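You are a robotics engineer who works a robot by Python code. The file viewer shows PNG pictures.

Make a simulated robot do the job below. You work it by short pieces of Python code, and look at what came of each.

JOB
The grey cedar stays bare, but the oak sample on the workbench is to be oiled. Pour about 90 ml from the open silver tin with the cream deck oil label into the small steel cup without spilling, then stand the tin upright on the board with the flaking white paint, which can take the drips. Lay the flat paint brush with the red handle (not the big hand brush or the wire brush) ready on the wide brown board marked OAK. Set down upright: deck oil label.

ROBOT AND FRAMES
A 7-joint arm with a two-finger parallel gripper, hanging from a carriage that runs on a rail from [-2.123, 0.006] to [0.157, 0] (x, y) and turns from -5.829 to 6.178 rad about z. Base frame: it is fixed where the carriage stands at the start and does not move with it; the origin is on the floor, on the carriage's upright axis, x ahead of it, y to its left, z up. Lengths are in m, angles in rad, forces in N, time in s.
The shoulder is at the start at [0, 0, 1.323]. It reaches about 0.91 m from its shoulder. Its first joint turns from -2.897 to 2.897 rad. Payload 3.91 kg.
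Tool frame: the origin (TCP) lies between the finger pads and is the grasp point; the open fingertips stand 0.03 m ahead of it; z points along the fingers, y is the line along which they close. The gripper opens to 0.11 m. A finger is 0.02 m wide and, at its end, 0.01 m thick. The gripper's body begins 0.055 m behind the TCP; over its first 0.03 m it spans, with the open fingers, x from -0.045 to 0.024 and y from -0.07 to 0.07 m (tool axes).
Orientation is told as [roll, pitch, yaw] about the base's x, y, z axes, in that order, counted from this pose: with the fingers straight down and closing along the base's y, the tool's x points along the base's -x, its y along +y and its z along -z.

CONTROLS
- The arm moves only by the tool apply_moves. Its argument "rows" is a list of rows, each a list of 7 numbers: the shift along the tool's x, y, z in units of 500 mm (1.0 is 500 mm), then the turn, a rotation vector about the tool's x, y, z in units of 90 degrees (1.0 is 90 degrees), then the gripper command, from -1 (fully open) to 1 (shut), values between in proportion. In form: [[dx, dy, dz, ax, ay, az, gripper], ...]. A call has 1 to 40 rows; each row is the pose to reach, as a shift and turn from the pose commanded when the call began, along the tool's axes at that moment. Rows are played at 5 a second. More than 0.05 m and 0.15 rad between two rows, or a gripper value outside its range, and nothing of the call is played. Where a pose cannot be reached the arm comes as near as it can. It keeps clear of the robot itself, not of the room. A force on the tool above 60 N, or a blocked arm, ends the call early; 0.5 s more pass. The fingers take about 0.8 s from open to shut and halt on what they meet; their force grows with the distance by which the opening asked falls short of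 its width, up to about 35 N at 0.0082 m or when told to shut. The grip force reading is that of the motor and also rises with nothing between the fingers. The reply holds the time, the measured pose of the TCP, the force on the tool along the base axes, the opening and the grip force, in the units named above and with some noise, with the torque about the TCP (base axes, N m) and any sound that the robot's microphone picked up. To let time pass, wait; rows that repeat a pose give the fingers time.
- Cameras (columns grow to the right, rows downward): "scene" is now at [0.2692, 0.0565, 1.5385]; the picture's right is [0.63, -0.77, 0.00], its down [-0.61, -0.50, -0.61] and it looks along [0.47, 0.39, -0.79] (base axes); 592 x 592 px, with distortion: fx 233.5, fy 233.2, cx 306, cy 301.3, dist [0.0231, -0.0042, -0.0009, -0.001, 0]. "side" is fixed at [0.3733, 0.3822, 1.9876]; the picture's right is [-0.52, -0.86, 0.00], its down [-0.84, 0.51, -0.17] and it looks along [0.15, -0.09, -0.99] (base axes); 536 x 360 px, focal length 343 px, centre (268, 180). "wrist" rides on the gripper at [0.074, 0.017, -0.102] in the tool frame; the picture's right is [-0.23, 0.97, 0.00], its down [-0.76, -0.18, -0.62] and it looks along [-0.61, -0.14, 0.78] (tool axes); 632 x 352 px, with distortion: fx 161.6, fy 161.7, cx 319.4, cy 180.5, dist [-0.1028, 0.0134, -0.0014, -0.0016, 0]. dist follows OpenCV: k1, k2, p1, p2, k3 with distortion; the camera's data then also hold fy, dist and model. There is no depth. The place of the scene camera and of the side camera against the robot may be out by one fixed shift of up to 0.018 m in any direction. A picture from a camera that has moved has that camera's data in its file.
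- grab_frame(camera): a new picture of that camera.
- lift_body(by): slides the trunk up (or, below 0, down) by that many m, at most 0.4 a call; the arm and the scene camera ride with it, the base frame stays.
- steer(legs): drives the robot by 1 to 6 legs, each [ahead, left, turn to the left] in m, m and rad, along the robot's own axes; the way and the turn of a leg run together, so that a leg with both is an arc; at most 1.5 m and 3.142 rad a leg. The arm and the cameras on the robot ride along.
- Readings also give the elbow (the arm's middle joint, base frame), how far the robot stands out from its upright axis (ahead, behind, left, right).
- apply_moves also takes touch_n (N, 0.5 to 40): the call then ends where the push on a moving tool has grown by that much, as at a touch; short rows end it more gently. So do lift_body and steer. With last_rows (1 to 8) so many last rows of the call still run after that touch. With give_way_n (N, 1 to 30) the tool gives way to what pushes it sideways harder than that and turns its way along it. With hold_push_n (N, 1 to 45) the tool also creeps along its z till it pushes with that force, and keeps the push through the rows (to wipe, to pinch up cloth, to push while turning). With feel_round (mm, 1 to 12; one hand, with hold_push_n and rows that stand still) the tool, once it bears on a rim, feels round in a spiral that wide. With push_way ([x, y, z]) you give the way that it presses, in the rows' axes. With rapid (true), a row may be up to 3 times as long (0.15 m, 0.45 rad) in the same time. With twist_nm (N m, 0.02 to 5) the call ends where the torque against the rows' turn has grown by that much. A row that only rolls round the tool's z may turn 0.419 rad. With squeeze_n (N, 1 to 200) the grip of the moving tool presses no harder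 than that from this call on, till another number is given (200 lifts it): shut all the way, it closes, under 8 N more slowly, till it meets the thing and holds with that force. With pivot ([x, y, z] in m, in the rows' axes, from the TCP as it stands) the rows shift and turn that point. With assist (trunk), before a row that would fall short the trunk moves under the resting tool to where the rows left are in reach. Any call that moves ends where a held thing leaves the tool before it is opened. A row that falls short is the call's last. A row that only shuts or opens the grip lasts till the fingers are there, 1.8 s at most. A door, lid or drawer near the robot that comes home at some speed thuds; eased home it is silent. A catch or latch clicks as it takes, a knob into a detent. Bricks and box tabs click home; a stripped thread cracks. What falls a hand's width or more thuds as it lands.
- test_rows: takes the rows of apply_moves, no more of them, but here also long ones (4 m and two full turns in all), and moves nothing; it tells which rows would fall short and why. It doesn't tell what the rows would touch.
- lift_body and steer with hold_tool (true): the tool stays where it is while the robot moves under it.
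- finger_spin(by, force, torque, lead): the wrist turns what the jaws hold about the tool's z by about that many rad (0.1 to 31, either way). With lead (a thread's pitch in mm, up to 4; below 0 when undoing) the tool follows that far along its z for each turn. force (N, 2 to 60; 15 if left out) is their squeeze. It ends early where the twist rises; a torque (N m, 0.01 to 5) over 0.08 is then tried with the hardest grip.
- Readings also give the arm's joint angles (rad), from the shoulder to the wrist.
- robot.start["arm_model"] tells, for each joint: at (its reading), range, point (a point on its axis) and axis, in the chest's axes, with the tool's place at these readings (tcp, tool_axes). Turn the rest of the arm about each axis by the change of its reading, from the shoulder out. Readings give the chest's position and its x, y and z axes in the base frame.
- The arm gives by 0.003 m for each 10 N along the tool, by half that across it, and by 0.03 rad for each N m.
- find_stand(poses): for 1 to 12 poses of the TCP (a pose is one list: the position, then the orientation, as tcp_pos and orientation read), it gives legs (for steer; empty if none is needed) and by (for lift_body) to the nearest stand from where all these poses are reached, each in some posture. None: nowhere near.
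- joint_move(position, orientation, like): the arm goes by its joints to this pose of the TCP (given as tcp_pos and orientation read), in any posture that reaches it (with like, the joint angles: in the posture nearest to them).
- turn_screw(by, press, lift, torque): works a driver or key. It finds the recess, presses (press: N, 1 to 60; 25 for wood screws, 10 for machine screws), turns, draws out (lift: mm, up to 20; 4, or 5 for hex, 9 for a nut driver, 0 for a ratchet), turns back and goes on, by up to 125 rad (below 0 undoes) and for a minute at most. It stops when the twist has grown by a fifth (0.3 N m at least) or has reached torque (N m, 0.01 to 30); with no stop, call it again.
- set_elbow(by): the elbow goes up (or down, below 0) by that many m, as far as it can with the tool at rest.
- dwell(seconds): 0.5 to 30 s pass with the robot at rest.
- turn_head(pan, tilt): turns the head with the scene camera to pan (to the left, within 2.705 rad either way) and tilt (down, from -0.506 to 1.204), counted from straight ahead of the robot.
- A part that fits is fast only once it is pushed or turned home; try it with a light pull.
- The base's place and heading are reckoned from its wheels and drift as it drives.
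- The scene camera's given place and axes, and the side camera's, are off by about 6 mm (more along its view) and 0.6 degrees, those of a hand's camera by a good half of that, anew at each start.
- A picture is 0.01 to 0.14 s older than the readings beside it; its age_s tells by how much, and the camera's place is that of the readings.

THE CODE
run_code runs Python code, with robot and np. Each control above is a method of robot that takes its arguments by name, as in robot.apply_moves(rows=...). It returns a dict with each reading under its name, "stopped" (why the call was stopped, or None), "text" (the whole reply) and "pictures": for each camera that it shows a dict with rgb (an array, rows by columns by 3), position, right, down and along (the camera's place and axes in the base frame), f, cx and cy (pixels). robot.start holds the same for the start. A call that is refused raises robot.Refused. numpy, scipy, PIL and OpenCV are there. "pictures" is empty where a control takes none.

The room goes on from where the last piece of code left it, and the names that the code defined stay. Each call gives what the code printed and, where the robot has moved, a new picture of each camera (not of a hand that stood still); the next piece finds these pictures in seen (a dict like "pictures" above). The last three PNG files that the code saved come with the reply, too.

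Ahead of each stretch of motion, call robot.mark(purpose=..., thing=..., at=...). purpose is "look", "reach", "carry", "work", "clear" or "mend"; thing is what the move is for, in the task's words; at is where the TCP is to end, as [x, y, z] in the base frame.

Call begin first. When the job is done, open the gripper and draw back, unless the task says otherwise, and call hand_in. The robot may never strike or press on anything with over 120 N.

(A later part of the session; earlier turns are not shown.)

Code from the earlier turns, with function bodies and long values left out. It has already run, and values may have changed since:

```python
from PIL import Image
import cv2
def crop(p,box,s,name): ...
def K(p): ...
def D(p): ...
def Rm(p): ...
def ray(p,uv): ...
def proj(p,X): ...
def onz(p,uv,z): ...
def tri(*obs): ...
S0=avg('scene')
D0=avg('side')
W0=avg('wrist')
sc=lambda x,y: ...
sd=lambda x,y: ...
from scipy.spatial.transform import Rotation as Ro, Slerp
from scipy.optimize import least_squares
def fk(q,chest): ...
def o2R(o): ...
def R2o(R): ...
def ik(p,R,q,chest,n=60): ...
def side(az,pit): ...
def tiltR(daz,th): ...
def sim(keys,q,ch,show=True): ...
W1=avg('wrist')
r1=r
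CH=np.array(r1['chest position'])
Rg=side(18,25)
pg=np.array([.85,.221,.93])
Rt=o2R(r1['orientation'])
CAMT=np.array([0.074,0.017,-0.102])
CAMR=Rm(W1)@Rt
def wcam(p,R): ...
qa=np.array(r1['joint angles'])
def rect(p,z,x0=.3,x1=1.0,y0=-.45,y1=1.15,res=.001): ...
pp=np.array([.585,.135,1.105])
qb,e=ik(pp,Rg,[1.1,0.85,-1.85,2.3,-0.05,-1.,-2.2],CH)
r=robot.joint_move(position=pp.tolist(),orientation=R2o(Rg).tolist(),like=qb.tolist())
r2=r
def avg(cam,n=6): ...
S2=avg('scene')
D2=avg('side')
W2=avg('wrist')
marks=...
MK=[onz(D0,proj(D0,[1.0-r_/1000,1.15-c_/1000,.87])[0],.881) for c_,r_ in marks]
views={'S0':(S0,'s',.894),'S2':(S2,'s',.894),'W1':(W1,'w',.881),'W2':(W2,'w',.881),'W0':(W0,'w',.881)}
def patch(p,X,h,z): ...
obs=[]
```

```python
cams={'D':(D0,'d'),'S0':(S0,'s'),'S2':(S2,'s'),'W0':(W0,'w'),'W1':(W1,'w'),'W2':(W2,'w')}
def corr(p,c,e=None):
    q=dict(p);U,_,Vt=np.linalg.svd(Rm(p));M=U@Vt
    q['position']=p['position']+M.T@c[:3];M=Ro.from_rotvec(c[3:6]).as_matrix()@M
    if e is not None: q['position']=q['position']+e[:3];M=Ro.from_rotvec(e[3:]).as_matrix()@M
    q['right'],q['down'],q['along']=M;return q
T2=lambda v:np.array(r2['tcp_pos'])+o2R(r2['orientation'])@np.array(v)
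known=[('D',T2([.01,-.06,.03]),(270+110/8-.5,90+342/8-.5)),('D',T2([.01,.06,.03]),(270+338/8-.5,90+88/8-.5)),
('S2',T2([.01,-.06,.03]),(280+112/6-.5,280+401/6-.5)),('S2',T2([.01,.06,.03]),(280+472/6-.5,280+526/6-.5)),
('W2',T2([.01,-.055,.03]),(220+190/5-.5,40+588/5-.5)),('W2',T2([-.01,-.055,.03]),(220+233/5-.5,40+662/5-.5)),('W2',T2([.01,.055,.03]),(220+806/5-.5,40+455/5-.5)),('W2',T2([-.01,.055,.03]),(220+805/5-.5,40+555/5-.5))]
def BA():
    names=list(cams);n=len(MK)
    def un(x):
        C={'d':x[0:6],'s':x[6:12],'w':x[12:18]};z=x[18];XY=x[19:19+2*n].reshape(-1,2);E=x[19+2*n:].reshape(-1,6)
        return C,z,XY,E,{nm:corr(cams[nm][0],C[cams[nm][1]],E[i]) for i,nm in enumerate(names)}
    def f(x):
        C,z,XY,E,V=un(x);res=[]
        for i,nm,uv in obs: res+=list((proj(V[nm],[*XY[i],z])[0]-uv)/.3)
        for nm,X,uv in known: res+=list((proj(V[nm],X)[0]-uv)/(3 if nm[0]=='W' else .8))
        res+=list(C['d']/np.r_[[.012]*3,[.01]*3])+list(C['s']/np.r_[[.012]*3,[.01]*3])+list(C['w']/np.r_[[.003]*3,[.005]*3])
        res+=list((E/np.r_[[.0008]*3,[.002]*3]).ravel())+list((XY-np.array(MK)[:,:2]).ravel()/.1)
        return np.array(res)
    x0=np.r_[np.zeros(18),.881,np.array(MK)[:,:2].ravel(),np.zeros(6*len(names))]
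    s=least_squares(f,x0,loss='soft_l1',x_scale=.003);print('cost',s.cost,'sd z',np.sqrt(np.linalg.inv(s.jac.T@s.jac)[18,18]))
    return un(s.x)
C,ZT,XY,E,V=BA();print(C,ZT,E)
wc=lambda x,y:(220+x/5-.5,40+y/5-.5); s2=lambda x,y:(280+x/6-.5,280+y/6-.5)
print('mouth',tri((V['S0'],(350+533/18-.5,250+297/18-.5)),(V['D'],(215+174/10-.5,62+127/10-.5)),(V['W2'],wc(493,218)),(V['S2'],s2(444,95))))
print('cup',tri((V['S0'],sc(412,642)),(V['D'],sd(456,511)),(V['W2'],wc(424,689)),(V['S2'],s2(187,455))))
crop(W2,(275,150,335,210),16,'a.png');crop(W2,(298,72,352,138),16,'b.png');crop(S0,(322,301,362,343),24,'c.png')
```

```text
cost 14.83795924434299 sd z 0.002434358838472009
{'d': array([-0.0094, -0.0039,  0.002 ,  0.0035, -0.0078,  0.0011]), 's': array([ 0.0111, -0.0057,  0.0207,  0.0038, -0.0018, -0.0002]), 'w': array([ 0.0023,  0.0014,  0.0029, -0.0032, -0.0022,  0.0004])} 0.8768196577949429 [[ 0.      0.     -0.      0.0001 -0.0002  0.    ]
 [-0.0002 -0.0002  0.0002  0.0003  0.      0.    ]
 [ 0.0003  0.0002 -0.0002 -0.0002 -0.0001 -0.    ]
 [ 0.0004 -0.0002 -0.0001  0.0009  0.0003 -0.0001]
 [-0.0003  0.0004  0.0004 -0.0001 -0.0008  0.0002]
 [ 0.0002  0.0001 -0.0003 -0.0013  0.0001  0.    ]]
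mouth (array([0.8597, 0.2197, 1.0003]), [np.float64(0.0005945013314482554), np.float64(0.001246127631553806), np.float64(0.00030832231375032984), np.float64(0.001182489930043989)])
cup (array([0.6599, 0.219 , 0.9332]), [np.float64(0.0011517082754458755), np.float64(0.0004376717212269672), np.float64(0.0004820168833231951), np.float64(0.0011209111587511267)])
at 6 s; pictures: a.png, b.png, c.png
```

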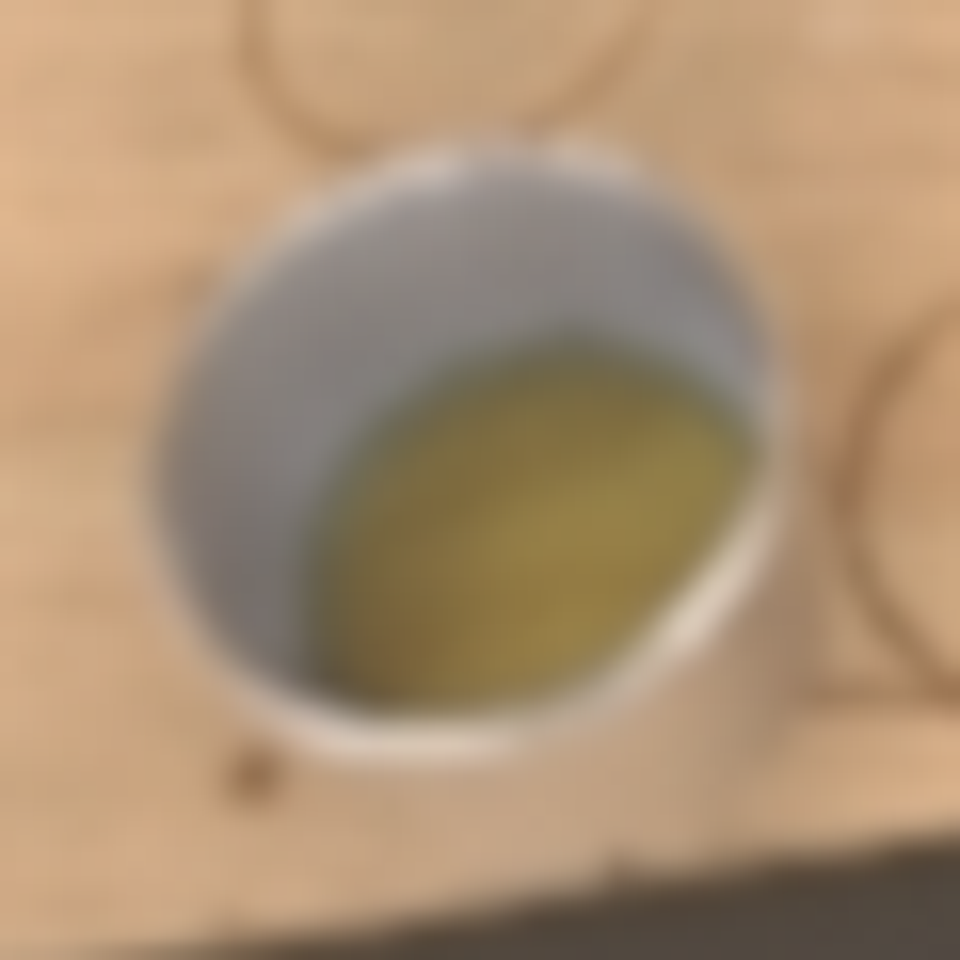

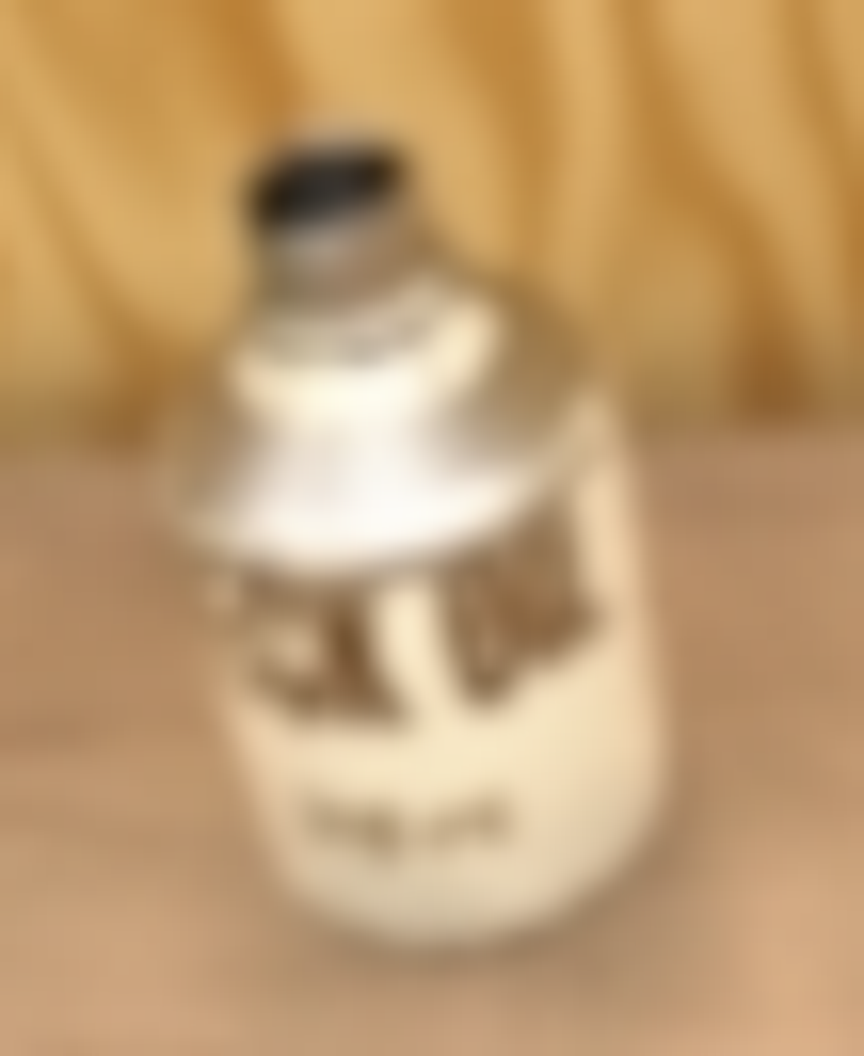

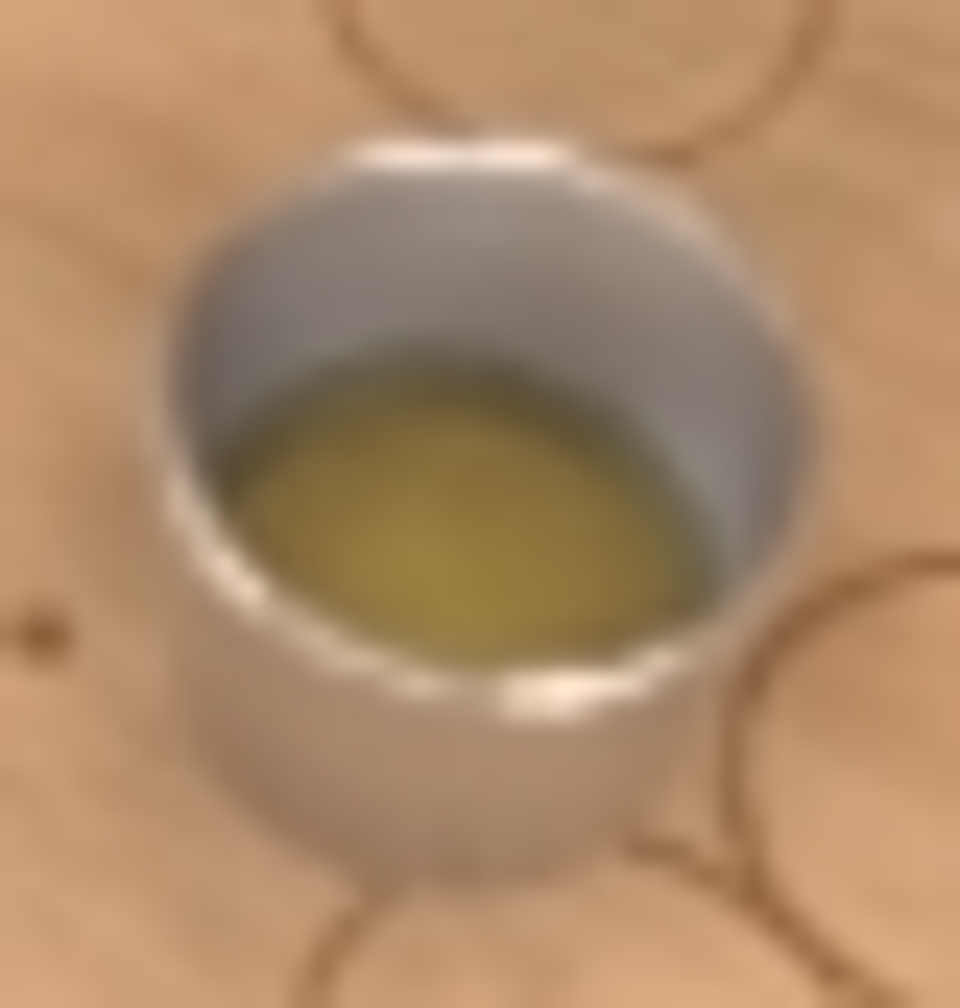

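```python
from PIL import ImageDraw
def px(box,s,pts): return [(box[0]+x/s-.5,box[1]+y/s-.5) for x,y in pts]
def fitc(ob,x0,fix=None):
    def full(x):
        x=np.array(x)
        for k,v in (fix or {}).items(): x[k]=v
        return x
    f=lambda x:[np.linalg.norm(onz(p,uv,full(x)[2])[:2]-full(x)[:2])-full(x)[3] for p,uvs in ob for uv in uvs]
    s=least_squares(f,x0);return full(s.x),np.std(s.fun)
def circ(c,r,R=np.eye(3)):
    a=np.linspace(0,2*np.pi,49);return np.array(c)+(np.c_[np.cos(a),np.sin(a),0*a]*r)@R.T
def over(p,box,s,curves,name=None):
    im=Image.fromarray(p['rgb']).crop(box);im=im.resize((im.width*s,im.height*s),Image.BICUBIC);d=ImageDraw.Draw(im)
    for c in curves:
        uv=(proj(p,c)+.5-box[:2])*s
        for u,v in uv: d.ellipse([u-1.2,v-1.2,u+1.2,v+1.2],fill=(0,60,255))
    if name: im.save(name)
    return im
def hcat(ims,name):
    o=Image.new('RGB',(sum(i.width for i in ims),max(i.height for i in ims)));x=0
    for i in ims:o.paste(i,(x,0));x+=i.width
    o.save(name)
bw=(275,150);bs=(322,301);bd=(215,62)
rim=[(V['W2'],px(bw,16,[(430,168),(300,225),(600,162),(720,245),(785,400),(765,530),(690,630),(580,708),(450,745),(330,738),(220,675),(145,490),(190,335)])),
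(V['S0'],px(bs,24,[(400,155),(530,155),(680,215),(785,330),(825,450),(770,590),(660,665),(560,695),(420,685),(240,585),(180,495),(158,370),(230,225)])),
(V['D'],px(bd,10,[(500,855),(420,820),(382,730),(420,640),(510,606),(600,640),(638,730),(600,820)]))]
RIM,sdv=fitc(rim,[.66,.219,.933,.04]);print(RIM,sdv)
liq=[(V['W2'],px(bw,16,[(305,640),(305,550),(355,450),(440,375),(570,325),(680,360),(750,420)])),(V['S0'],px(bs,24,[(225,440),(300,380),(420,345),(540,365),(640,425),(715,545)])),(V['D'],px(bd,10,[(410,760),(440,690),(510,662),(580,685),(617,750)]))]
print('liq',fitc(liq,[.66,.219,.9,.035],{0:RIM[0],1:RIM[1]}),fitc(liq,[.66,.219,.9,.035]))
print('base',fitc([(V['S0'],px(bs,24,[(185,720),(250,815),(350,875),(470,890),(580,860),(680,780)]))],[.66,.219,.877,.035],{0:RIM[0],1:RIM[1]}))
bt=(298,72);bs2=(350,250)
tb=[(V['W2'],px(bt,16,[(280,880),(350,932),(450,950),(550,922),(630,850),(668,770)])),(V['S0'],px(bs2,18,[(215,700),(250,780),(330,838),(420,853),(500,835),(555,785)])),(V['D'],px(bd,10,[(115,330),(150,370),(205,382),(265,365),(305,315)]))]
print('tin base',fitc(tb,[.86,.22,.877,.035]),fitc(tb,[.86,.22,.877,.035],{2:ZT}),fitc(tb,[.86,.22,.877,.035],{0:.8597,1:.2197}))
ts=[(V['W2'],px(bt,16,[(175,510),(240,565),(340,580),(450,550),(540,490),(590,400)])),(V['S0'],px(bs2,18,[(295,420),(320,500),(400,560),(500,585),(600,565),(665,490)])),(V['D'],px(bd,10,[(80,195),(110,260),(185,285),(260,255),(290,180),(255,105),(110,120)]))]
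print('shoulder',fitc(ts,[.86,.22,.96,.035]))
TIN=np.array([.8597,.2197,ZT])
cv=[circ(TIN+[0,0,h],r_) for h,r_ in ((0,.035),(.08,.035),(.106,.014),(.123,.0135))]
hcat([over(V['W2'],(298,72,352,138),10,cv),over(V['S2'],(330,284,372,334),13,cv),over(V['D'],(217,65,252,105),16,cv)],'a.png')
```

```text
[0.659  0.2195 0.9371 0.0412] 0.0005482883905315699
liq (array([0.659 , 0.2195, 0.9007, 0.0345]), np.float64(0.0006801491880231934)) (array([0.6586, 0.2188, 0.9021, 0.0343]), np.float64(0.0004992915944283548))
base (array([0.659 , 0.2195, 0.8791, 0.036 ]), np.float64(0.00043156000108309216))
tin base (array([0.8594, 0.2198, 0.8853, 0.0343]), np.float64(0.0007600469757316891)) (array([0.8648, 0.221 , 0.8768, 0.0336]), np.float64(0.0018070537475036812)) (array([0.8597, 0.2197, 0.8851, 0.0343]), np.float64(0.0007676102356223369))
shoulder (array([0.8592, 0.2201, 0.9624, 0.0337]), np.float64(0.0009267326005907328))
at 6 s; pictures: a.png
```

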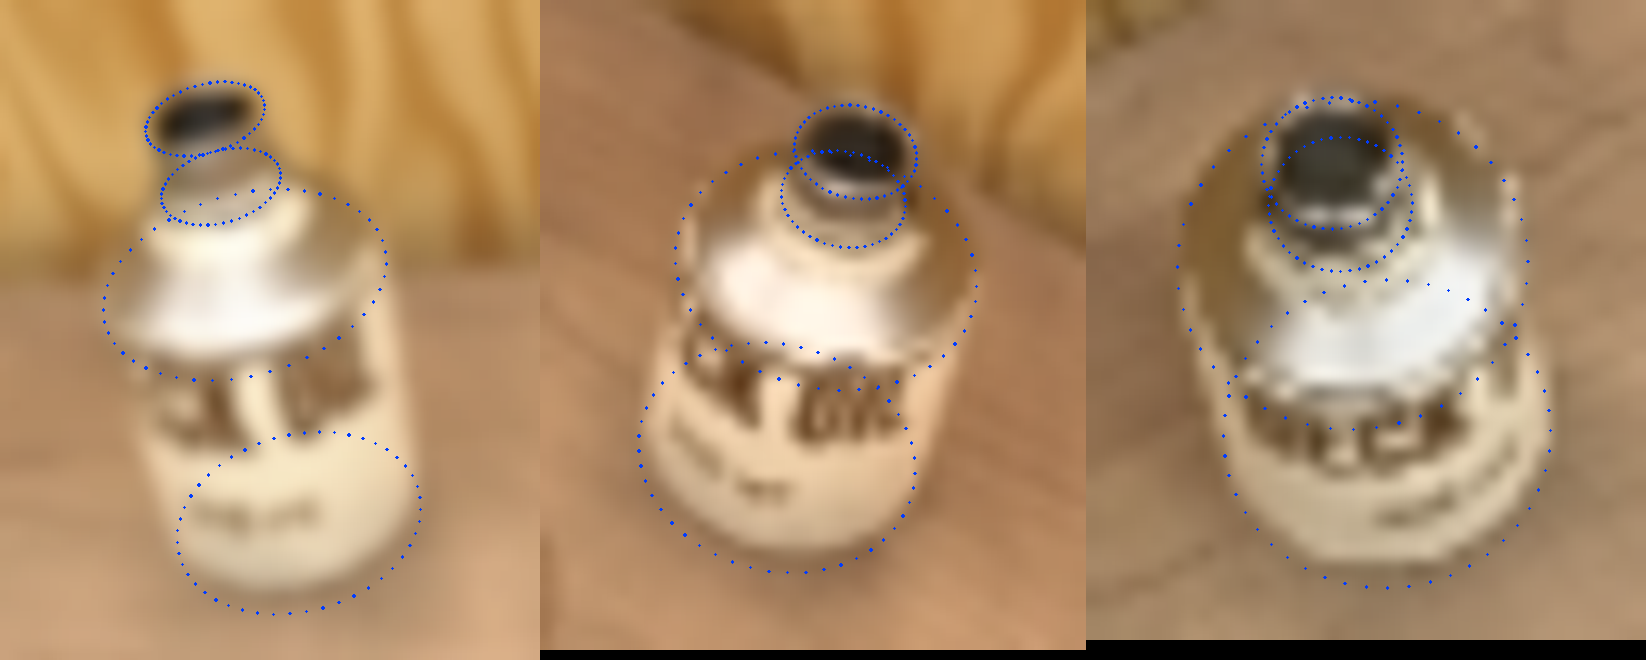

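```python
from scipy.interpolate import PchipInterpolator, CubicSpline
cmd=[pp.copy(),Rg.copy()]
def mkrows(poses,g):
    p0,Ra=cmd;gs=g if hasattr(g,'__len__') else [g]*len(poses)
    return [[*map(float,Ra.T@(p-p0)/.5),*map(float,Ro.from_matrix(Ra.T@R).as_rotvec()/(np.pi/2)),float(gg)] for (p,R),gg in zip(poses,gs)]
def play(poses,g,**kw):
    r=robot.apply_moves(rows=mkrows(poses,g),**kw)
    if r['stopped']: cmd[:]=[np.array(r['tcp_pos']),o2R(r['orientation'])]
    else: cmd[:]=[poses[-1][0].copy(),poses[-1][1].copy()]
    print(r['text']);print('cmd',cmd[0],R2o(cmd[1]),'stopped',r['stopped']);return r
def ease(s): return s*s*(3-2*s)
def bez(ctrl,R1,n,p0=None,Ra=None,ez=ease):
    p0=cmd[0] if p0 is None else p0;Ra=cmd[1] if Ra is None else Ra
    sl=Slerp([0,1],Ro.from_matrix([Ra,R1]));out=[]
    for s in ez(np.linspace(0,1,n+1)[1:]):
        c=np.array([p0,*ctrl],float)
        while len(c)>1:c=c[:-1]*(1-s)+c[1:]*s
        out.append((c[0],sl(s).as_matrix()))
    return out
def cam(name,n=5): return corr(avg(name,n),C[{'scene':'s','side':'d','wrist':'w'}[name]])
Rg=side(20,25);pg=TIN+[0,0,.050]
pa=pg-Rg[:,2]*.06
ps=bez([pg-Rg[:,2]*.17,pa],Rg,12)
print(robot.test_rows(rows=mkrows(ps+[(pg,Rg)],-1))['text'])
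robot.mark(purpose='reach',thing='silver tin with the cream deck oil label',at=pg.tolist())
r3=play(ps,-1)
W3=cam('wrist');S3=cam('scene');D3=cam('side')
cv=[circ(TIN+[0,0,h],r_) for h,r_ in ((0,.034),(.083,.034),(.106,.013),(.123,.013))]
over(W3,(220,0,420,200),5,cv,'a.png')
crop(S3,(280,270,420,420),6,'b.png')
```

```text
every row is in reach
time: 8.9
tcp_pos: [0.8086, 0.2025, 0.951]
orientation: [0.001, 1.132, -2.797]
contact_force: [0.0, -0.4, 0.0]
torque: [-0.02, 0.0, 0.03]
gripper_width: 0.1099
grip_force: 0.1
joint angles: [0.557, 0.874, -1.581, 1.433, -0.07, -0.644, -2.035]
elbow: [0.4032, -0.1117, 1.0943]
joints allow a turn about the tool's z of: [6.283, -2.269]
trunk travel left (down, up): [-0.246, 0.334]
robot x, y, heading: [0.152, -0.0015, 0.0]
stands out: [0.708, 0.1, 0.274, 0.193]
chest position: [0.1509, -0.0005, 1.3239]
chest axes: [[1.0, 0.0014, 0.0], [-0.0014, 1.0, 0.0], [0.0, 0.0, 1.0]]
head pan, tilt: [0.684, 0.913]
cmd [0.8086 0.2011 0.9522] [ 0.      1.1345 -2.7925] stopped None
at 9 s; pictures: scene, wrist, side, a.png, b.png
```

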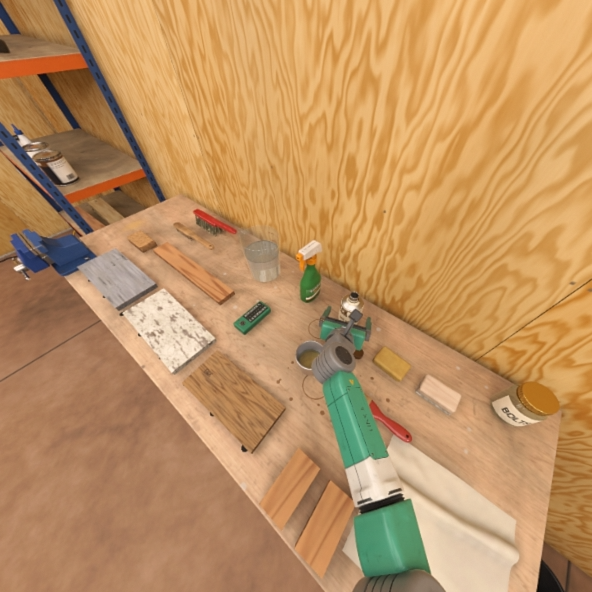

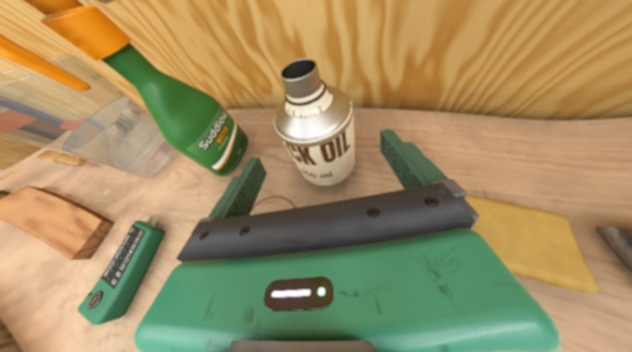

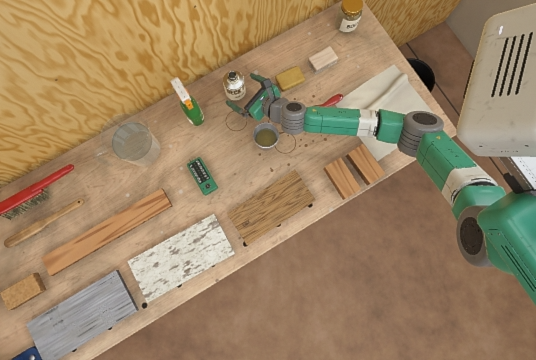

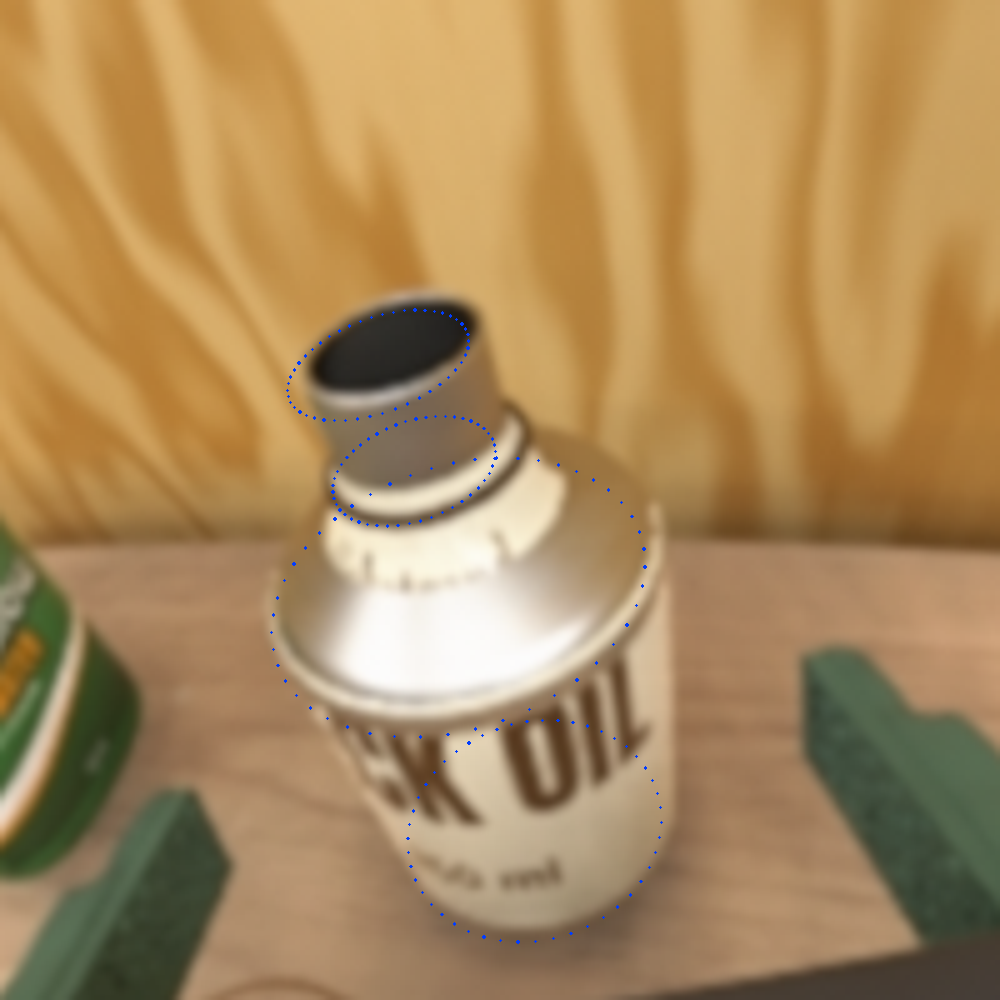

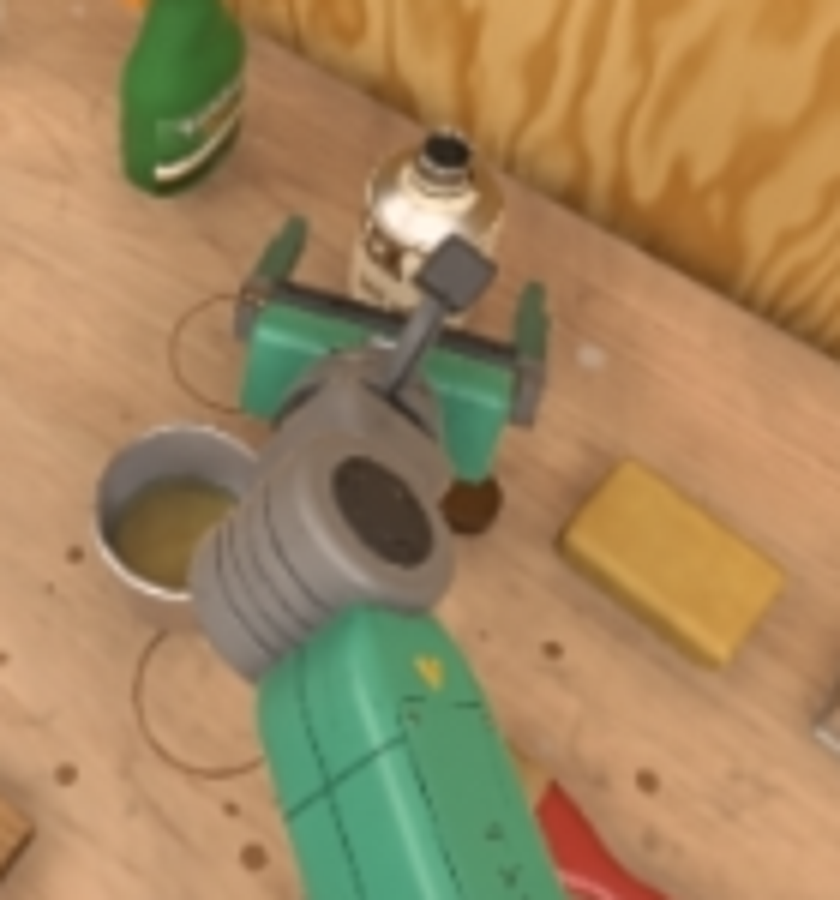

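```python
pg=TIN+np.array([0.001,-0.0012,.051])
ps=bez([pg],Rg,6)
robot.mark(purpose='reach',thing='silver tin with the cream deck oil label',at=pg.tolist())
r4=play(ps+[ps[-1]]*2,[-1,-1,-.95,-.9,-.8,-.7,1,1],squeeze_n=28)
W4=cam('wrist',8);S4=cam('scene');D4=cam('side')
crop(W4,(180,70,400,250),5,'a.png')
crop(D4,(205,55,305,155),8,'b.png')
```

```text
time: 11.7
tcp_pos: [0.8614, 0.2189, 0.9278]
orientation: [0.002, 1.134, -2.788]
contact_force: [0.9, -0.8, -0.3]
mean force: [-0.62, -0.37, 0.24]
torque: [-0.07, -0.01, -0.04]
gripper_width: 0.0662
grip_force: 27.6
joint angles: [0.342, 0.92, -1.485, 1.093, -0.079, -0.471, -1.969]
elbow: [0.434, -0.0608, 1.109]
joints allow a turn about the tool's z of: [6.283, -2.443]
trunk travel left (down, up): [-0.246, 0.334]
robot x, y, heading: [0.152, -0.0015, 0.0]
stands out: [0.753, 0.096, 0.27, 0.141]
chest position: [0.1509, -0.0006, 1.3238]
chest axes: [[1.0, 0.0014, 0.0], [-0.0014, 1.0, 0.0], [0.0, 0.0, 1.0]]
head pan, tilt: [0.684, 0.913]
cmd [0.8607 0.2185 0.9278] [ 0.      1.1345 -2.7925] stopped None
at 12 s; pictures: scene, wrist, side, a.png, b.png
```

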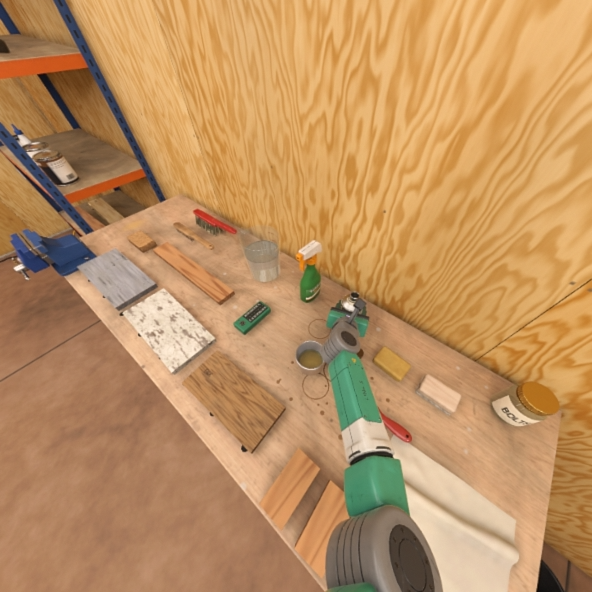

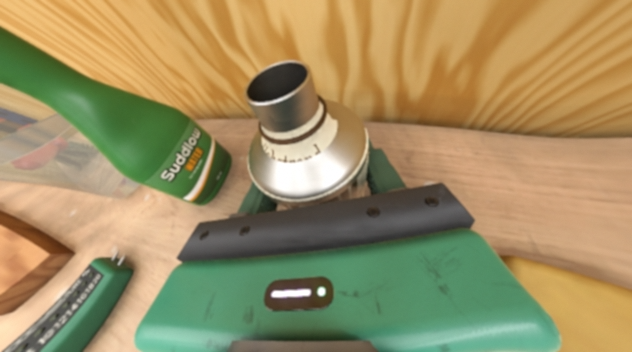

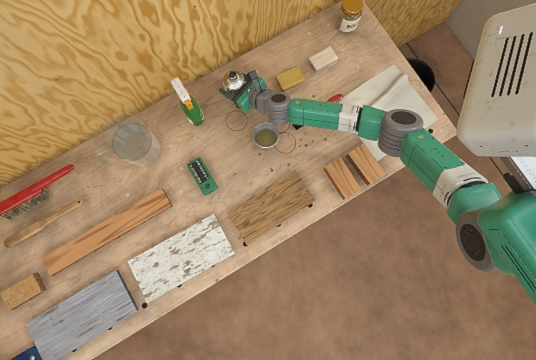

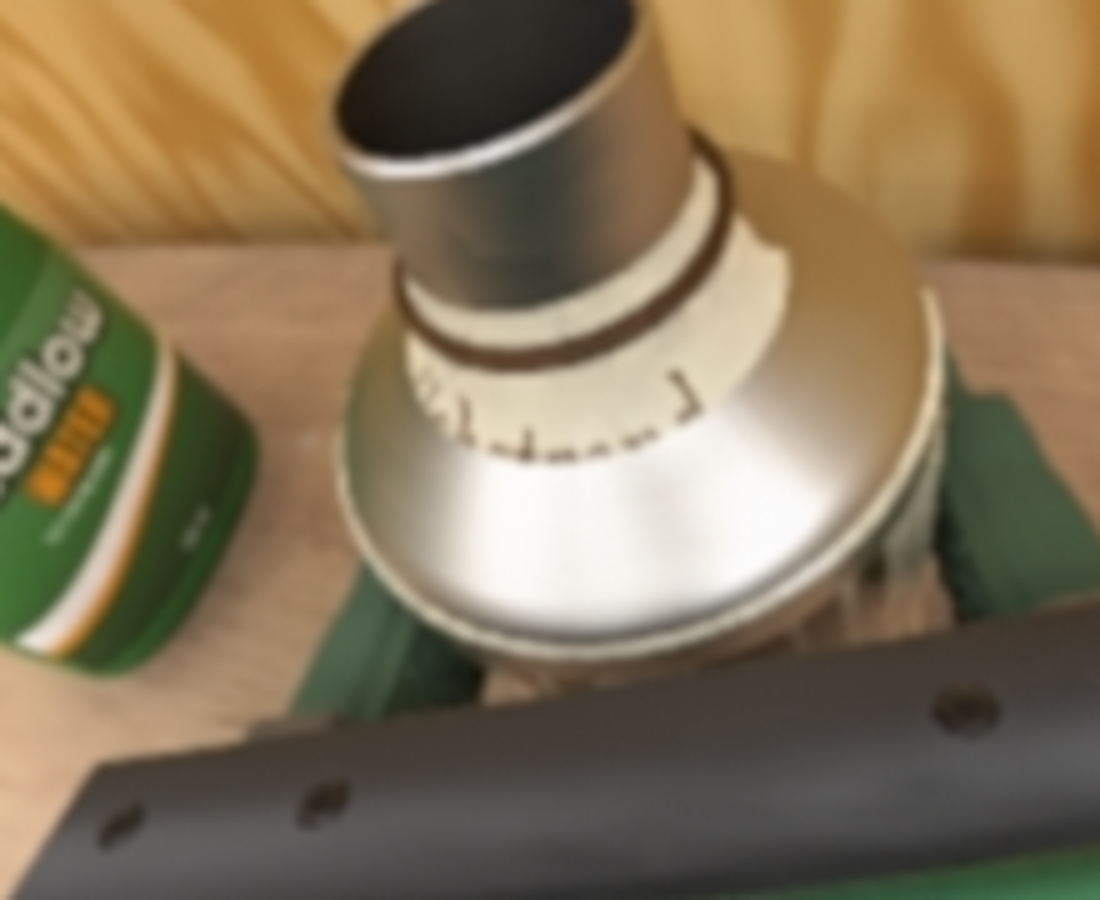

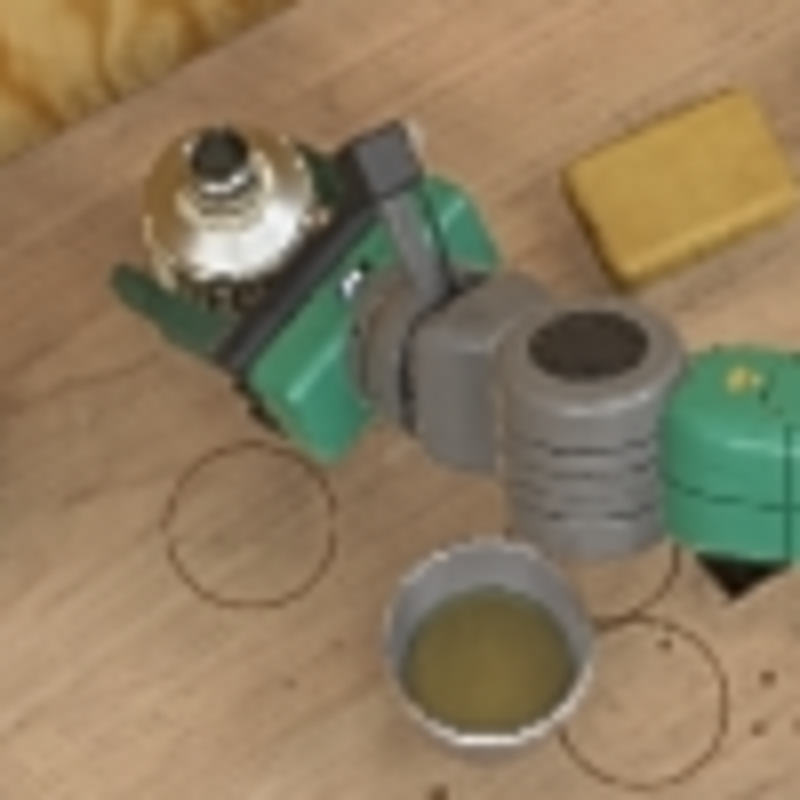

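```python
b4=(180,70);b3=(220,0)
m4=px(b4,5,[(330,115),(350,155),(400,168),(470,158),(550,122),(610,72),(640,15),(350,55),(410,5)])+[(290,60.5),(303,62.5)]
m3=px(b3,5,[(305,375),(320,395),(360,398),(410,387),(460,355),(483,320),(465,297),(420,295),(360,313),(320,345)])
s4=px(b4,5,[(342,470),(370,555),(450,625),(580,655),(700,632),(820,570),(905,470),(935,370),(930,295)])
s3=px(b3,5,[(272,615),(290,668),(350,705),(420,712),(510,695),(590,650),(645,585),(658,520)])
n4=px(b4,5,[(410,283),(450,308),(520,310),(600,283),(670,225),(697,170)])
n3=px(b3,5,[(338,478),(380,490),(430,478),(480,450),(502,420)])
def unc(p,f):  # scale the fitted shift of the wrist camera
    q=dict(p);q['position']=p['position']-Rm(p).T@C['w'][:3]*(1-f);return q
for f in (1,0.5,0):
    A,B=unc(W3,f),unc(W4,f)
    print(f,'mouth',fitc([(A,m3),(B,m4)],[.86,.22,1.0,.012]),'\n  sh',fitc([(A,s3),(B,s4)],[.86,.22,.96,.034]),'\n  neck',fitc([(A,n3),(B,n4)],[.86,.22,.985,.013]))
print(Rg.T@(unc(W4,0)['position']-pg),Rg.T@(unc(W3,0)['position']-pa), Ro.from_matrix(Rm(avg('wrist',6)).T@CAMR@Rg.T).as_rotvec())
g=np.arange(-.034,.0341,.001);hh=np.arange(.0025,.125,.001)
GX,GY,GH=np.meshgrid(g,g,hh,indexing='ij')
ins=np.hypot(GX,GY)<np.interp(GH,[0,.085,.108,.125],[.0325,.0325,.0117,.0117]);VX,VH=GX[ins],GH[ins]
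vol=lambda th:np.sum((VH-.125)*np.cos(np.radians(th))-(VX-.0117)*np.sin(np.radians(th))<0)/1000
print([(t,round(vol(t))) for t in range(0,125,5)])
```

```text
1 mouth (array([0.8618, 0.2173, 1.001 , 0.0125]), np.float64(0.0003816839369884493)) 
  sh (array([0.8623, 0.218 , 0.9638, 0.0347]), np.float64(0.00033209969140480654)) 
  neck (array([0.86  , 0.2169, 0.9897, 0.0138]), np.float64(0.0005821714075343639))
0.5 mouth (array([0.8615, 0.2181, 1.0029, 0.0125]), np.float64(0.0003822706501583252)) 
  sh (array([0.862 , 0.2188, 0.9657, 0.0347]), np.float64(0.00033155103351791075)) 
  neck (array([0.8598, 0.2177, 0.9916, 0.0138]), np.float64(0.0005820306939174012))
0 mouth (array([0.8613, 0.2189, 1.0047, 0.0125]), np.float64(0.0003828705765994246)) 
  sh (array([0.8618, 0.2195, 0.9676, 0.0347]), np.float64(0.00033100339899554994)) 
  neck (array([0.8596, 0.2184, 0.9935, 0.0138]), np.float64(0.0005818901340703794))
[ 0.0724  0.0173 -0.0999] [ 0.073   0.0157 -0.1012] [ 0.0001 -0.0001  0.0022]
[(0, 320), (5, 320), (10, 319), (15, 319), (20, 318), (25, 318), (30, 317), (35, 317), (40, 316), (45, 313), (50, 307), (55, 299), (60, 287), (65, 270), (70, 243), (75, 206), (80, 165), (85, 123), (90, 85), (95, 48), (100, 20), (105, 7), (110, 2), (115, 0), (120, 0)]
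at 12 s; pictures: none, as the robot has not moved
```

```python
CUP=RIM[:3].copy()
MO=np.array([.001,0,.0745])       # mouth from the TCP, tin upright
MOt=Rg.T@MO; UPt=Rg.T@np.array([0,0,1.])
tinpts=np.vstack([circ(MO+[0,0,h-.125],np.interp(h,[0,.087,.112,.125],[.0345,.0345,.0135,.013])) for h in np.linspace(0,.125,40)])@Rg
def box(a,b,n=9): return np.array(np.meshgrid(*[np.linspace(i,j,n) for i,j in zip(a,b)])).reshape(3,-1).T
handpts=np.vstack([box([-.045,-.07,-.105],[.024,.07,-.055],12),box([-.01,-.05,-.055],[.01,.05,.03]),box([-.04,-.04,-.16],[.04,.04,-.1]),box([-.047,-.047,-.25],[.047,.047,-.16]),box([.058,0,-.13],[.1,.04,-.088])])
def clr(P):
    dr=np.hypot(*(P[:,:2]-CUP[:2]).T)-.043;dz=P[:,2]-CUP[2]-.001
    return np.min(np.hypot(np.maximum(dr,0),np.maximum(dz,0))),P[:,2].min()-ZT
DAZ,PAZ=-68,0
def pourpose(th,back=.014):
    T,d=tiltR(DAZ,th);R=T@side(PAZ,25)
    h=np.interp(th,[40,55,69,80,90,100],[.066,.053,.042,.035,.029,.025])
    lip=CUP+[0,0,h]-d*back
    return lip-R@MOt-T@d*.0125,R
def carry(n,th1):
    p1,_=pourpose(th1);ctrl=np.array([pg,pg+[0,0,.10],[.76,.27,1.04],p1+[.01,.01,.05],p1]);out=[]
    for s in ease(np.linspace(0,1,n+1)[1:]):
        c=ctrl.copy()
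        while len(c)>1:c=c[:-1]*(1-s)+c[1:]*s
        u=np.clip((s-.35)/.65,0,1)
        out.append((c[0],tiltR(DAZ,th1*u**1.6)[0]@side(20+(PAZ-20)*ease(np.clip((s-.1)/.8,0,1)),25)))
    return out
ps=carry(24,55)
q=np.array(r4['joint angles'])
for p,R in ps+[pourpose(t) for t in (62,69,75,80,90,100)]:
    q,e=ik(p,R,q,CH)
    print(p.round(3),'tilt %.0f'%np.degrees(np.arccos(min(1,(R@UPt)[2]))),np.round(clr(p+tinpts@R.T),3),np.round(clr(p+handpts@R.T),3),q.round(2),fk(q,CH)[2][3].round(2))
print(robot.test_rows(rows=mkrows(ps+[pourpose(t) for t in (62,69,75,80,90,100)],1))['text'])
def wc2(p,R):
    c=wcam(p,R);c['rgb']=W4['rgb'];return corr(c,C['w'])
over(wc2(*pourpose(80)),(0,0,632,352),2,[circ(CUP,.041),circ([*CUP[:2],.901],.0345),circ([*CUP[:2],.923],.037)],'a.png')
```

```text
[0.861 0.219 0.93 ] tilt 0 [0.125 0.003] [0.017 0.031] [ 0.35  0.92 -1.49  1.1  -0.07 -0.48 -1.97] [ 0.43 -0.06  1.11]
[0.86  0.219 0.935] tilt 0 [0.125 0.008] [0.022 0.037] [ 0.35  0.93 -1.49  1.12 -0.06 -0.49 -1.98] [ 0.43 -0.06  1.11]
[0.86  0.219 0.944] tilt 0 [0.124 0.017] [0.03  0.045] [ 0.37  0.94 -1.5   1.15 -0.04 -0.51 -1.99] [ 0.43 -0.07  1.12]
[0.858 0.22  0.955] tilt 0 [0.122 0.027] [0.036 0.056] [ 0.38  0.96 -1.51  1.19 -0.02 -0.54 -2.  ] [ 0.44 -0.07  1.12]
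[0.854 0.222 0.966] tilt 0 [0.118 0.039] [0.042 0.068] [ 0.4   0.97 -1.52  1.24  0.01 -0.57 -2.01] [ 0.44 -0.08  1.12]
[0.847 0.225 0.978] tilt 0 [0.112 0.051] [0.049 0.08 ] [ 0.42  0.98 -1.52  1.29  0.02 -0.62 -2.02] [ 0.44 -0.08  1.13]
[0.838 0.229 0.989] tilt 0 [0.103 0.062] [0.056 0.091] [ 0.43  0.97 -1.52  1.36  0.02 -0.68 -2.02] [ 0.44 -0.09  1.13]
[0.826 0.235 0.999] tilt 0 [0.092 0.072] [0.061 0.101] [ 0.44  0.97 -1.52  1.42  0.   -0.75 -2.01] [ 0.43 -0.09  1.12]
[0.811 0.241 1.007] tilt 0 [0.079 0.08 ] [0.063 0.108] [ 0.45  0.95 -1.52  1.49 -0.03 -0.84 -2.  ] [ 0.43 -0.09  1.12]
[0.793 0.249 1.013] tilt 0 [0.065 0.085] [0.062 0.114] [ 0.45  0.92 -1.52  1.56 -0.06 -0.93 -1.97] [ 0.42 -0.09  1.11]
[0.773 0.257 1.016] tilt 2 [0.052 0.087] [0.061 0.115] [ 0.44  0.89 -1.51  1.62 -0.09 -1.01 -1.94] [ 0.42 -0.09  1.1 ]
[0.753 0.264 1.017] tilt 5 [0.039 0.087] [0.057 0.113] [ 0.44  0.85 -1.5   1.68 -0.12 -1.08 -1.9 ] [ 0.41 -0.08  1.09]
[0.731 0.272 1.016] tilt 9 [0.029 0.083] [0.052 0.109] [ 0.44  0.8  -1.49  1.73 -0.14 -1.14 -1.85] [ 0.4  -0.08  1.08]
[0.711 0.279 1.012] tilt 14 [0.021 0.078] [0.046 0.101] [ 0.44  0.75 -1.49  1.78 -0.16 -1.19 -1.79] [ 0.39 -0.07  1.06]
[0.691 0.285 1.007] tilt 19 [0.015 0.071] [0.035 0.092] [ 0.45  0.69 -1.48  1.82 -0.17 -1.21 -1.74] [ 0.37 -0.07  1.05]
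[0.674 0.29  1.001] tilt 24 [0.015 0.064] [0.021 0.082] [ 0.47  0.64 -1.48  1.85 -0.17 -1.22 -1.69] [ 0.36 -0.06  1.04]
[0.66  0.294 0.994] tilt 30 [0.019 0.056] [0.01  0.071] [ 0.5   0.59 -1.49  1.88 -0.16 -1.2  -1.65] [ 0.34 -0.06  1.03]
[0.648 0.296 0.986] tilt 35 [0.021 0.048] [0.003 0.06 ] [ 0.54  0.53 -1.5   1.9  -0.15 -1.17 -1.62] [ 0.33 -0.06  1.02]
[0.64  0.297 0.979] tilt 41 [0.02  0.041] [0.   0.05] [ 0.59  0.49 -1.52  1.92 -0.12 -1.12 -1.6 ] [ 0.31 -0.06  1.01]
[0.634 0.297 0.972] tilt 45 [0.016 0.035] [0.    0.041] [ 0.65  0.45 -1.54  1.92 -0.1  -1.06 -1.59] [ 0.3  -0.06  1.  ]
[0.63  0.297 0.967] tilt 49 [0.012 0.03 ] [0.003 0.034] [ 0.7   0.42 -1.57  1.92 -0.07 -1.01 -1.58] [ 0.29 -0.06  1.  ]
[0.628 0.297 0.962] tilt 52 [0.008 0.027] [0.005 0.028] [ 0.74  0.4  -1.59  1.92 -0.04 -0.97 -1.57] [ 0.28 -0.07  1.  ]
[0.628 0.296 0.959] tilt 54 [0.005 0.024] [0.006 0.025] [ 0.77  0.39 -1.6   1.92 -0.02 -0.95 -1.57] [ 0.27 -0.07  0.99]
[0.627 0.296 0.958] tilt 55 [0.004 0.024] [0.007 0.024] [ 0.78  0.39 -1.6   1.92 -0.02 -0.94 -1.57] [ 0.27 -0.07  0.99]
[0.626 0.299 0.961] tilt 62 [0.006 0.03 ] [0.015 0.026] [ 0.82  0.37 -1.61  1.92  0.07 -0.88 -1.55] [ 0.27 -0.07  0.99]
[0.625 0.301 0.965] tilt 69 [0.006 0.037] [0.021 0.029] [ 0.86  0.36 -1.61  1.92  0.15 -0.82 -1.53] [ 0.26 -0.07  0.99]
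[0.625 0.302 0.969] tilt 75 [0.007 0.045] [0.026 0.033] [ 0.89  0.35 -1.62  1.91  0.23 -0.76 -1.52] [ 0.26 -0.07  0.99]
[0.625 0.302 0.972] tilt 80 [0.008 0.052] [0.028 0.037] [ 0.92  0.35 -1.63  1.91  0.3  -0.72 -1.51] [ 0.25 -0.07  0.99]
[0.625 0.301 0.979] tilt 90 [0.01  0.067] [0.027 0.044] [ 0.97  0.35 -1.66  1.9   0.45 -0.63 -1.49] [ 0.25 -0.08  0.99]
[0.626 0.298 0.988] tilt 100 [0.014 0.07 ] [0.02  0.054] [ 1.02  0.37 -1.69  1.88  0.62 -0.53 -1.48] [ 0.25 -0.09  0.99]
every row is in reach
at 12 s; pictures: scene, wrist, side, a.png
```

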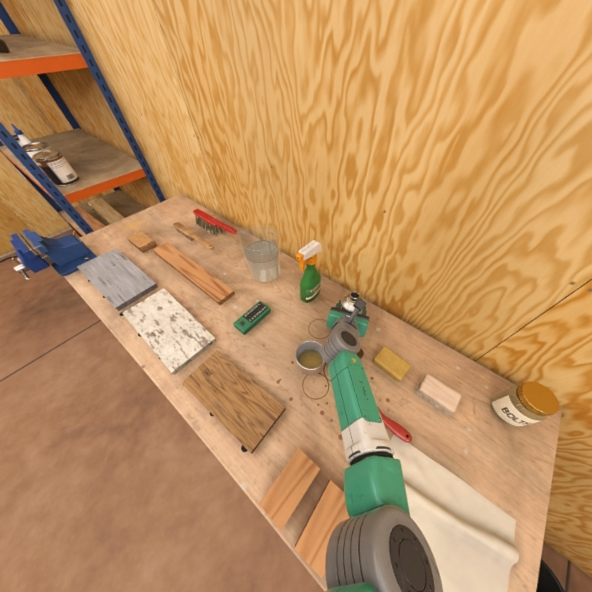

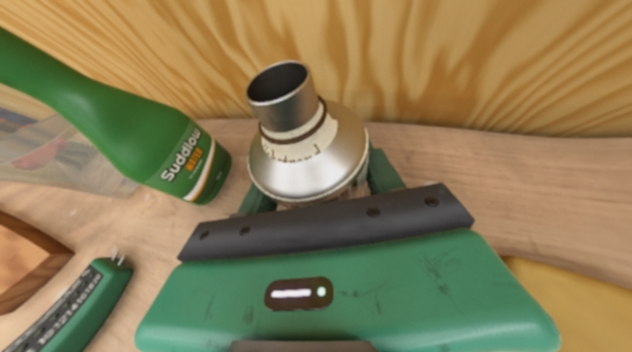

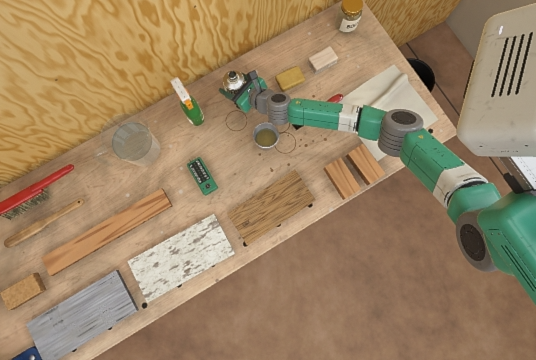

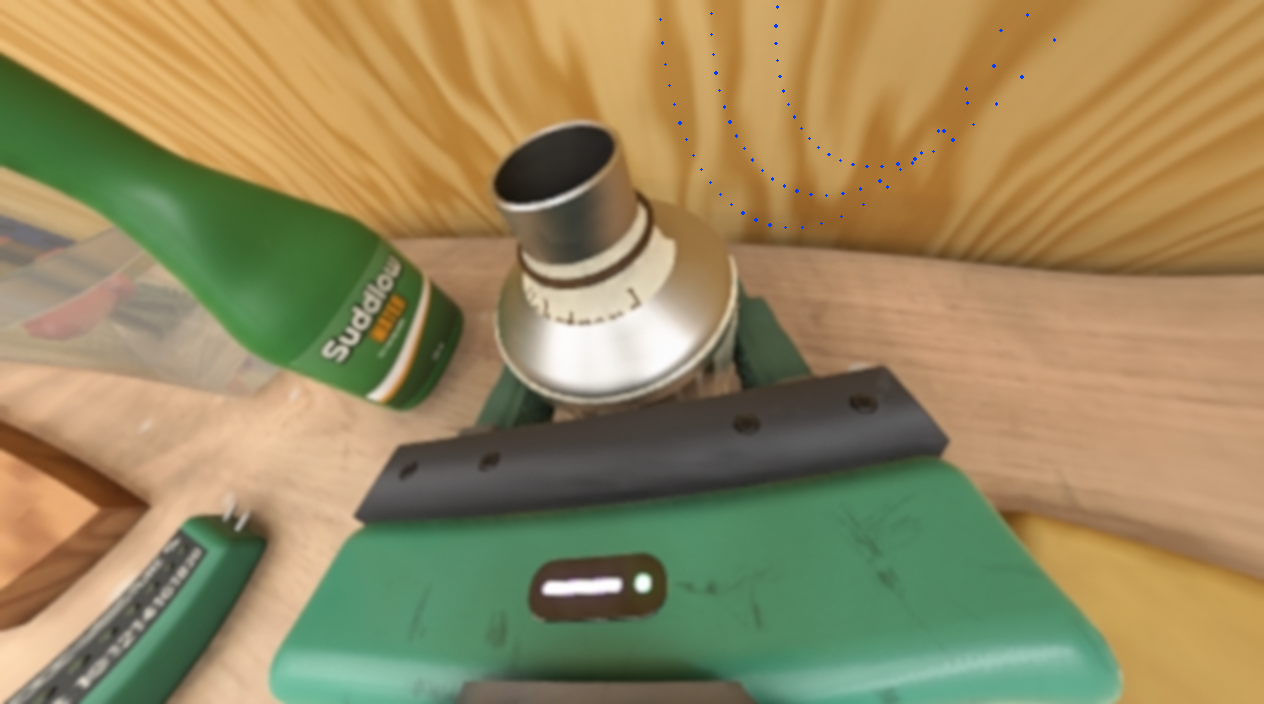

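```python
def clr(P):
    dr=np.hypot(*(P[:,:2]-CUP[:2]).T)-.043;dz=P[:,2]-CUP[2]-.001
    def bx(a,b): return np.linalg.norm(np.maximum(np.maximum(np.array(a)-P,P-np.array(b)),0),axis=1).min()
    return np.min(np.hypot(np.maximum(dr,0),np.maximum(dz,0))),P[:,2].min()-ZT,bx([.385,.18,.8],[.525,.455,.899]),bx([.595,.43,.8],[.73,.49,.905]),bx([.78,.345,.8],[.9,.415,1.12])
def pourpose(th,back=.013):
    T,d=tiltR(DAZ,th);R=T@side(PAZ,25)
    h=np.interp(th,[40,52,62,69,80,90,100],[.10,.075,.053,.044,.036,.030,.026])
    lip=CUP+[0,0,h]-d*back
    return lip-R@MOt-T@d*.0125,R
def carry(n,th1):
    p1,_=pourpose(th1);ctrl=np.array([pg,pg+[0,0,.11],[.76,.27,1.06],p1+[.005,.015,.055],p1]);out=[]
    for s in ease(np.linspace(0,1,n+1)[1:]):
        c=ctrl.copy()
        while len(c)>1:c=c[:-1]*(1-s)+c[1:]*s
        u=np.clip((s-.35)/.65,0,1)
        out.append((c[0],tiltR(DAZ,th1*u**1.6)[0]@side(20+(PAZ-20)*ease(np.clip((s-.1)/.8,0,1)),25)))
    return out
ps=carry(26,52)
ct=np.array([clr(p+tinpts@R.T) for p,R in ps[2:]]).min(0);chh=np.array([clr(p+handpts@R.T) for p,R in ps[2:]]).min(0);print(ct,chh)
assert ct[0]>.012 and chh.min()>.012
robot.mark(purpose='carry',thing='silver tin with the cream deck oil label',at=ps[-1][0].tolist())
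r5=play(ps,1)
w5=robot.dwell(seconds=3);print(w5['text'])
W5=cam('wrist',6);S5=cam('scene');D5=cam('side')
cc=[circ(CUP,.041),circ([*CUP[:2],.901],.0345)]
over(W5,(230,0,580,200),4,cc,'a.png')
hcat([over(S5,(262,305,342,385),9,[]),over(D5,(230,110,300,180),10,[])],'b.png')
```

```text
[0.018  0.016  0.072  0.0949 0.0472] [0.002  0.0431 0.0431 0.1217 0.026 ]
Traceback (most recent call last):
  File "code15", line 21, in <module>
    assert ct[0]>.012 and chh.min()>.012
           ^^^^^^^^^^^^^^^^^^^^^^^^^^^^^
AssertionError
at 12 s; pictures: none, as the robot has not moved
```

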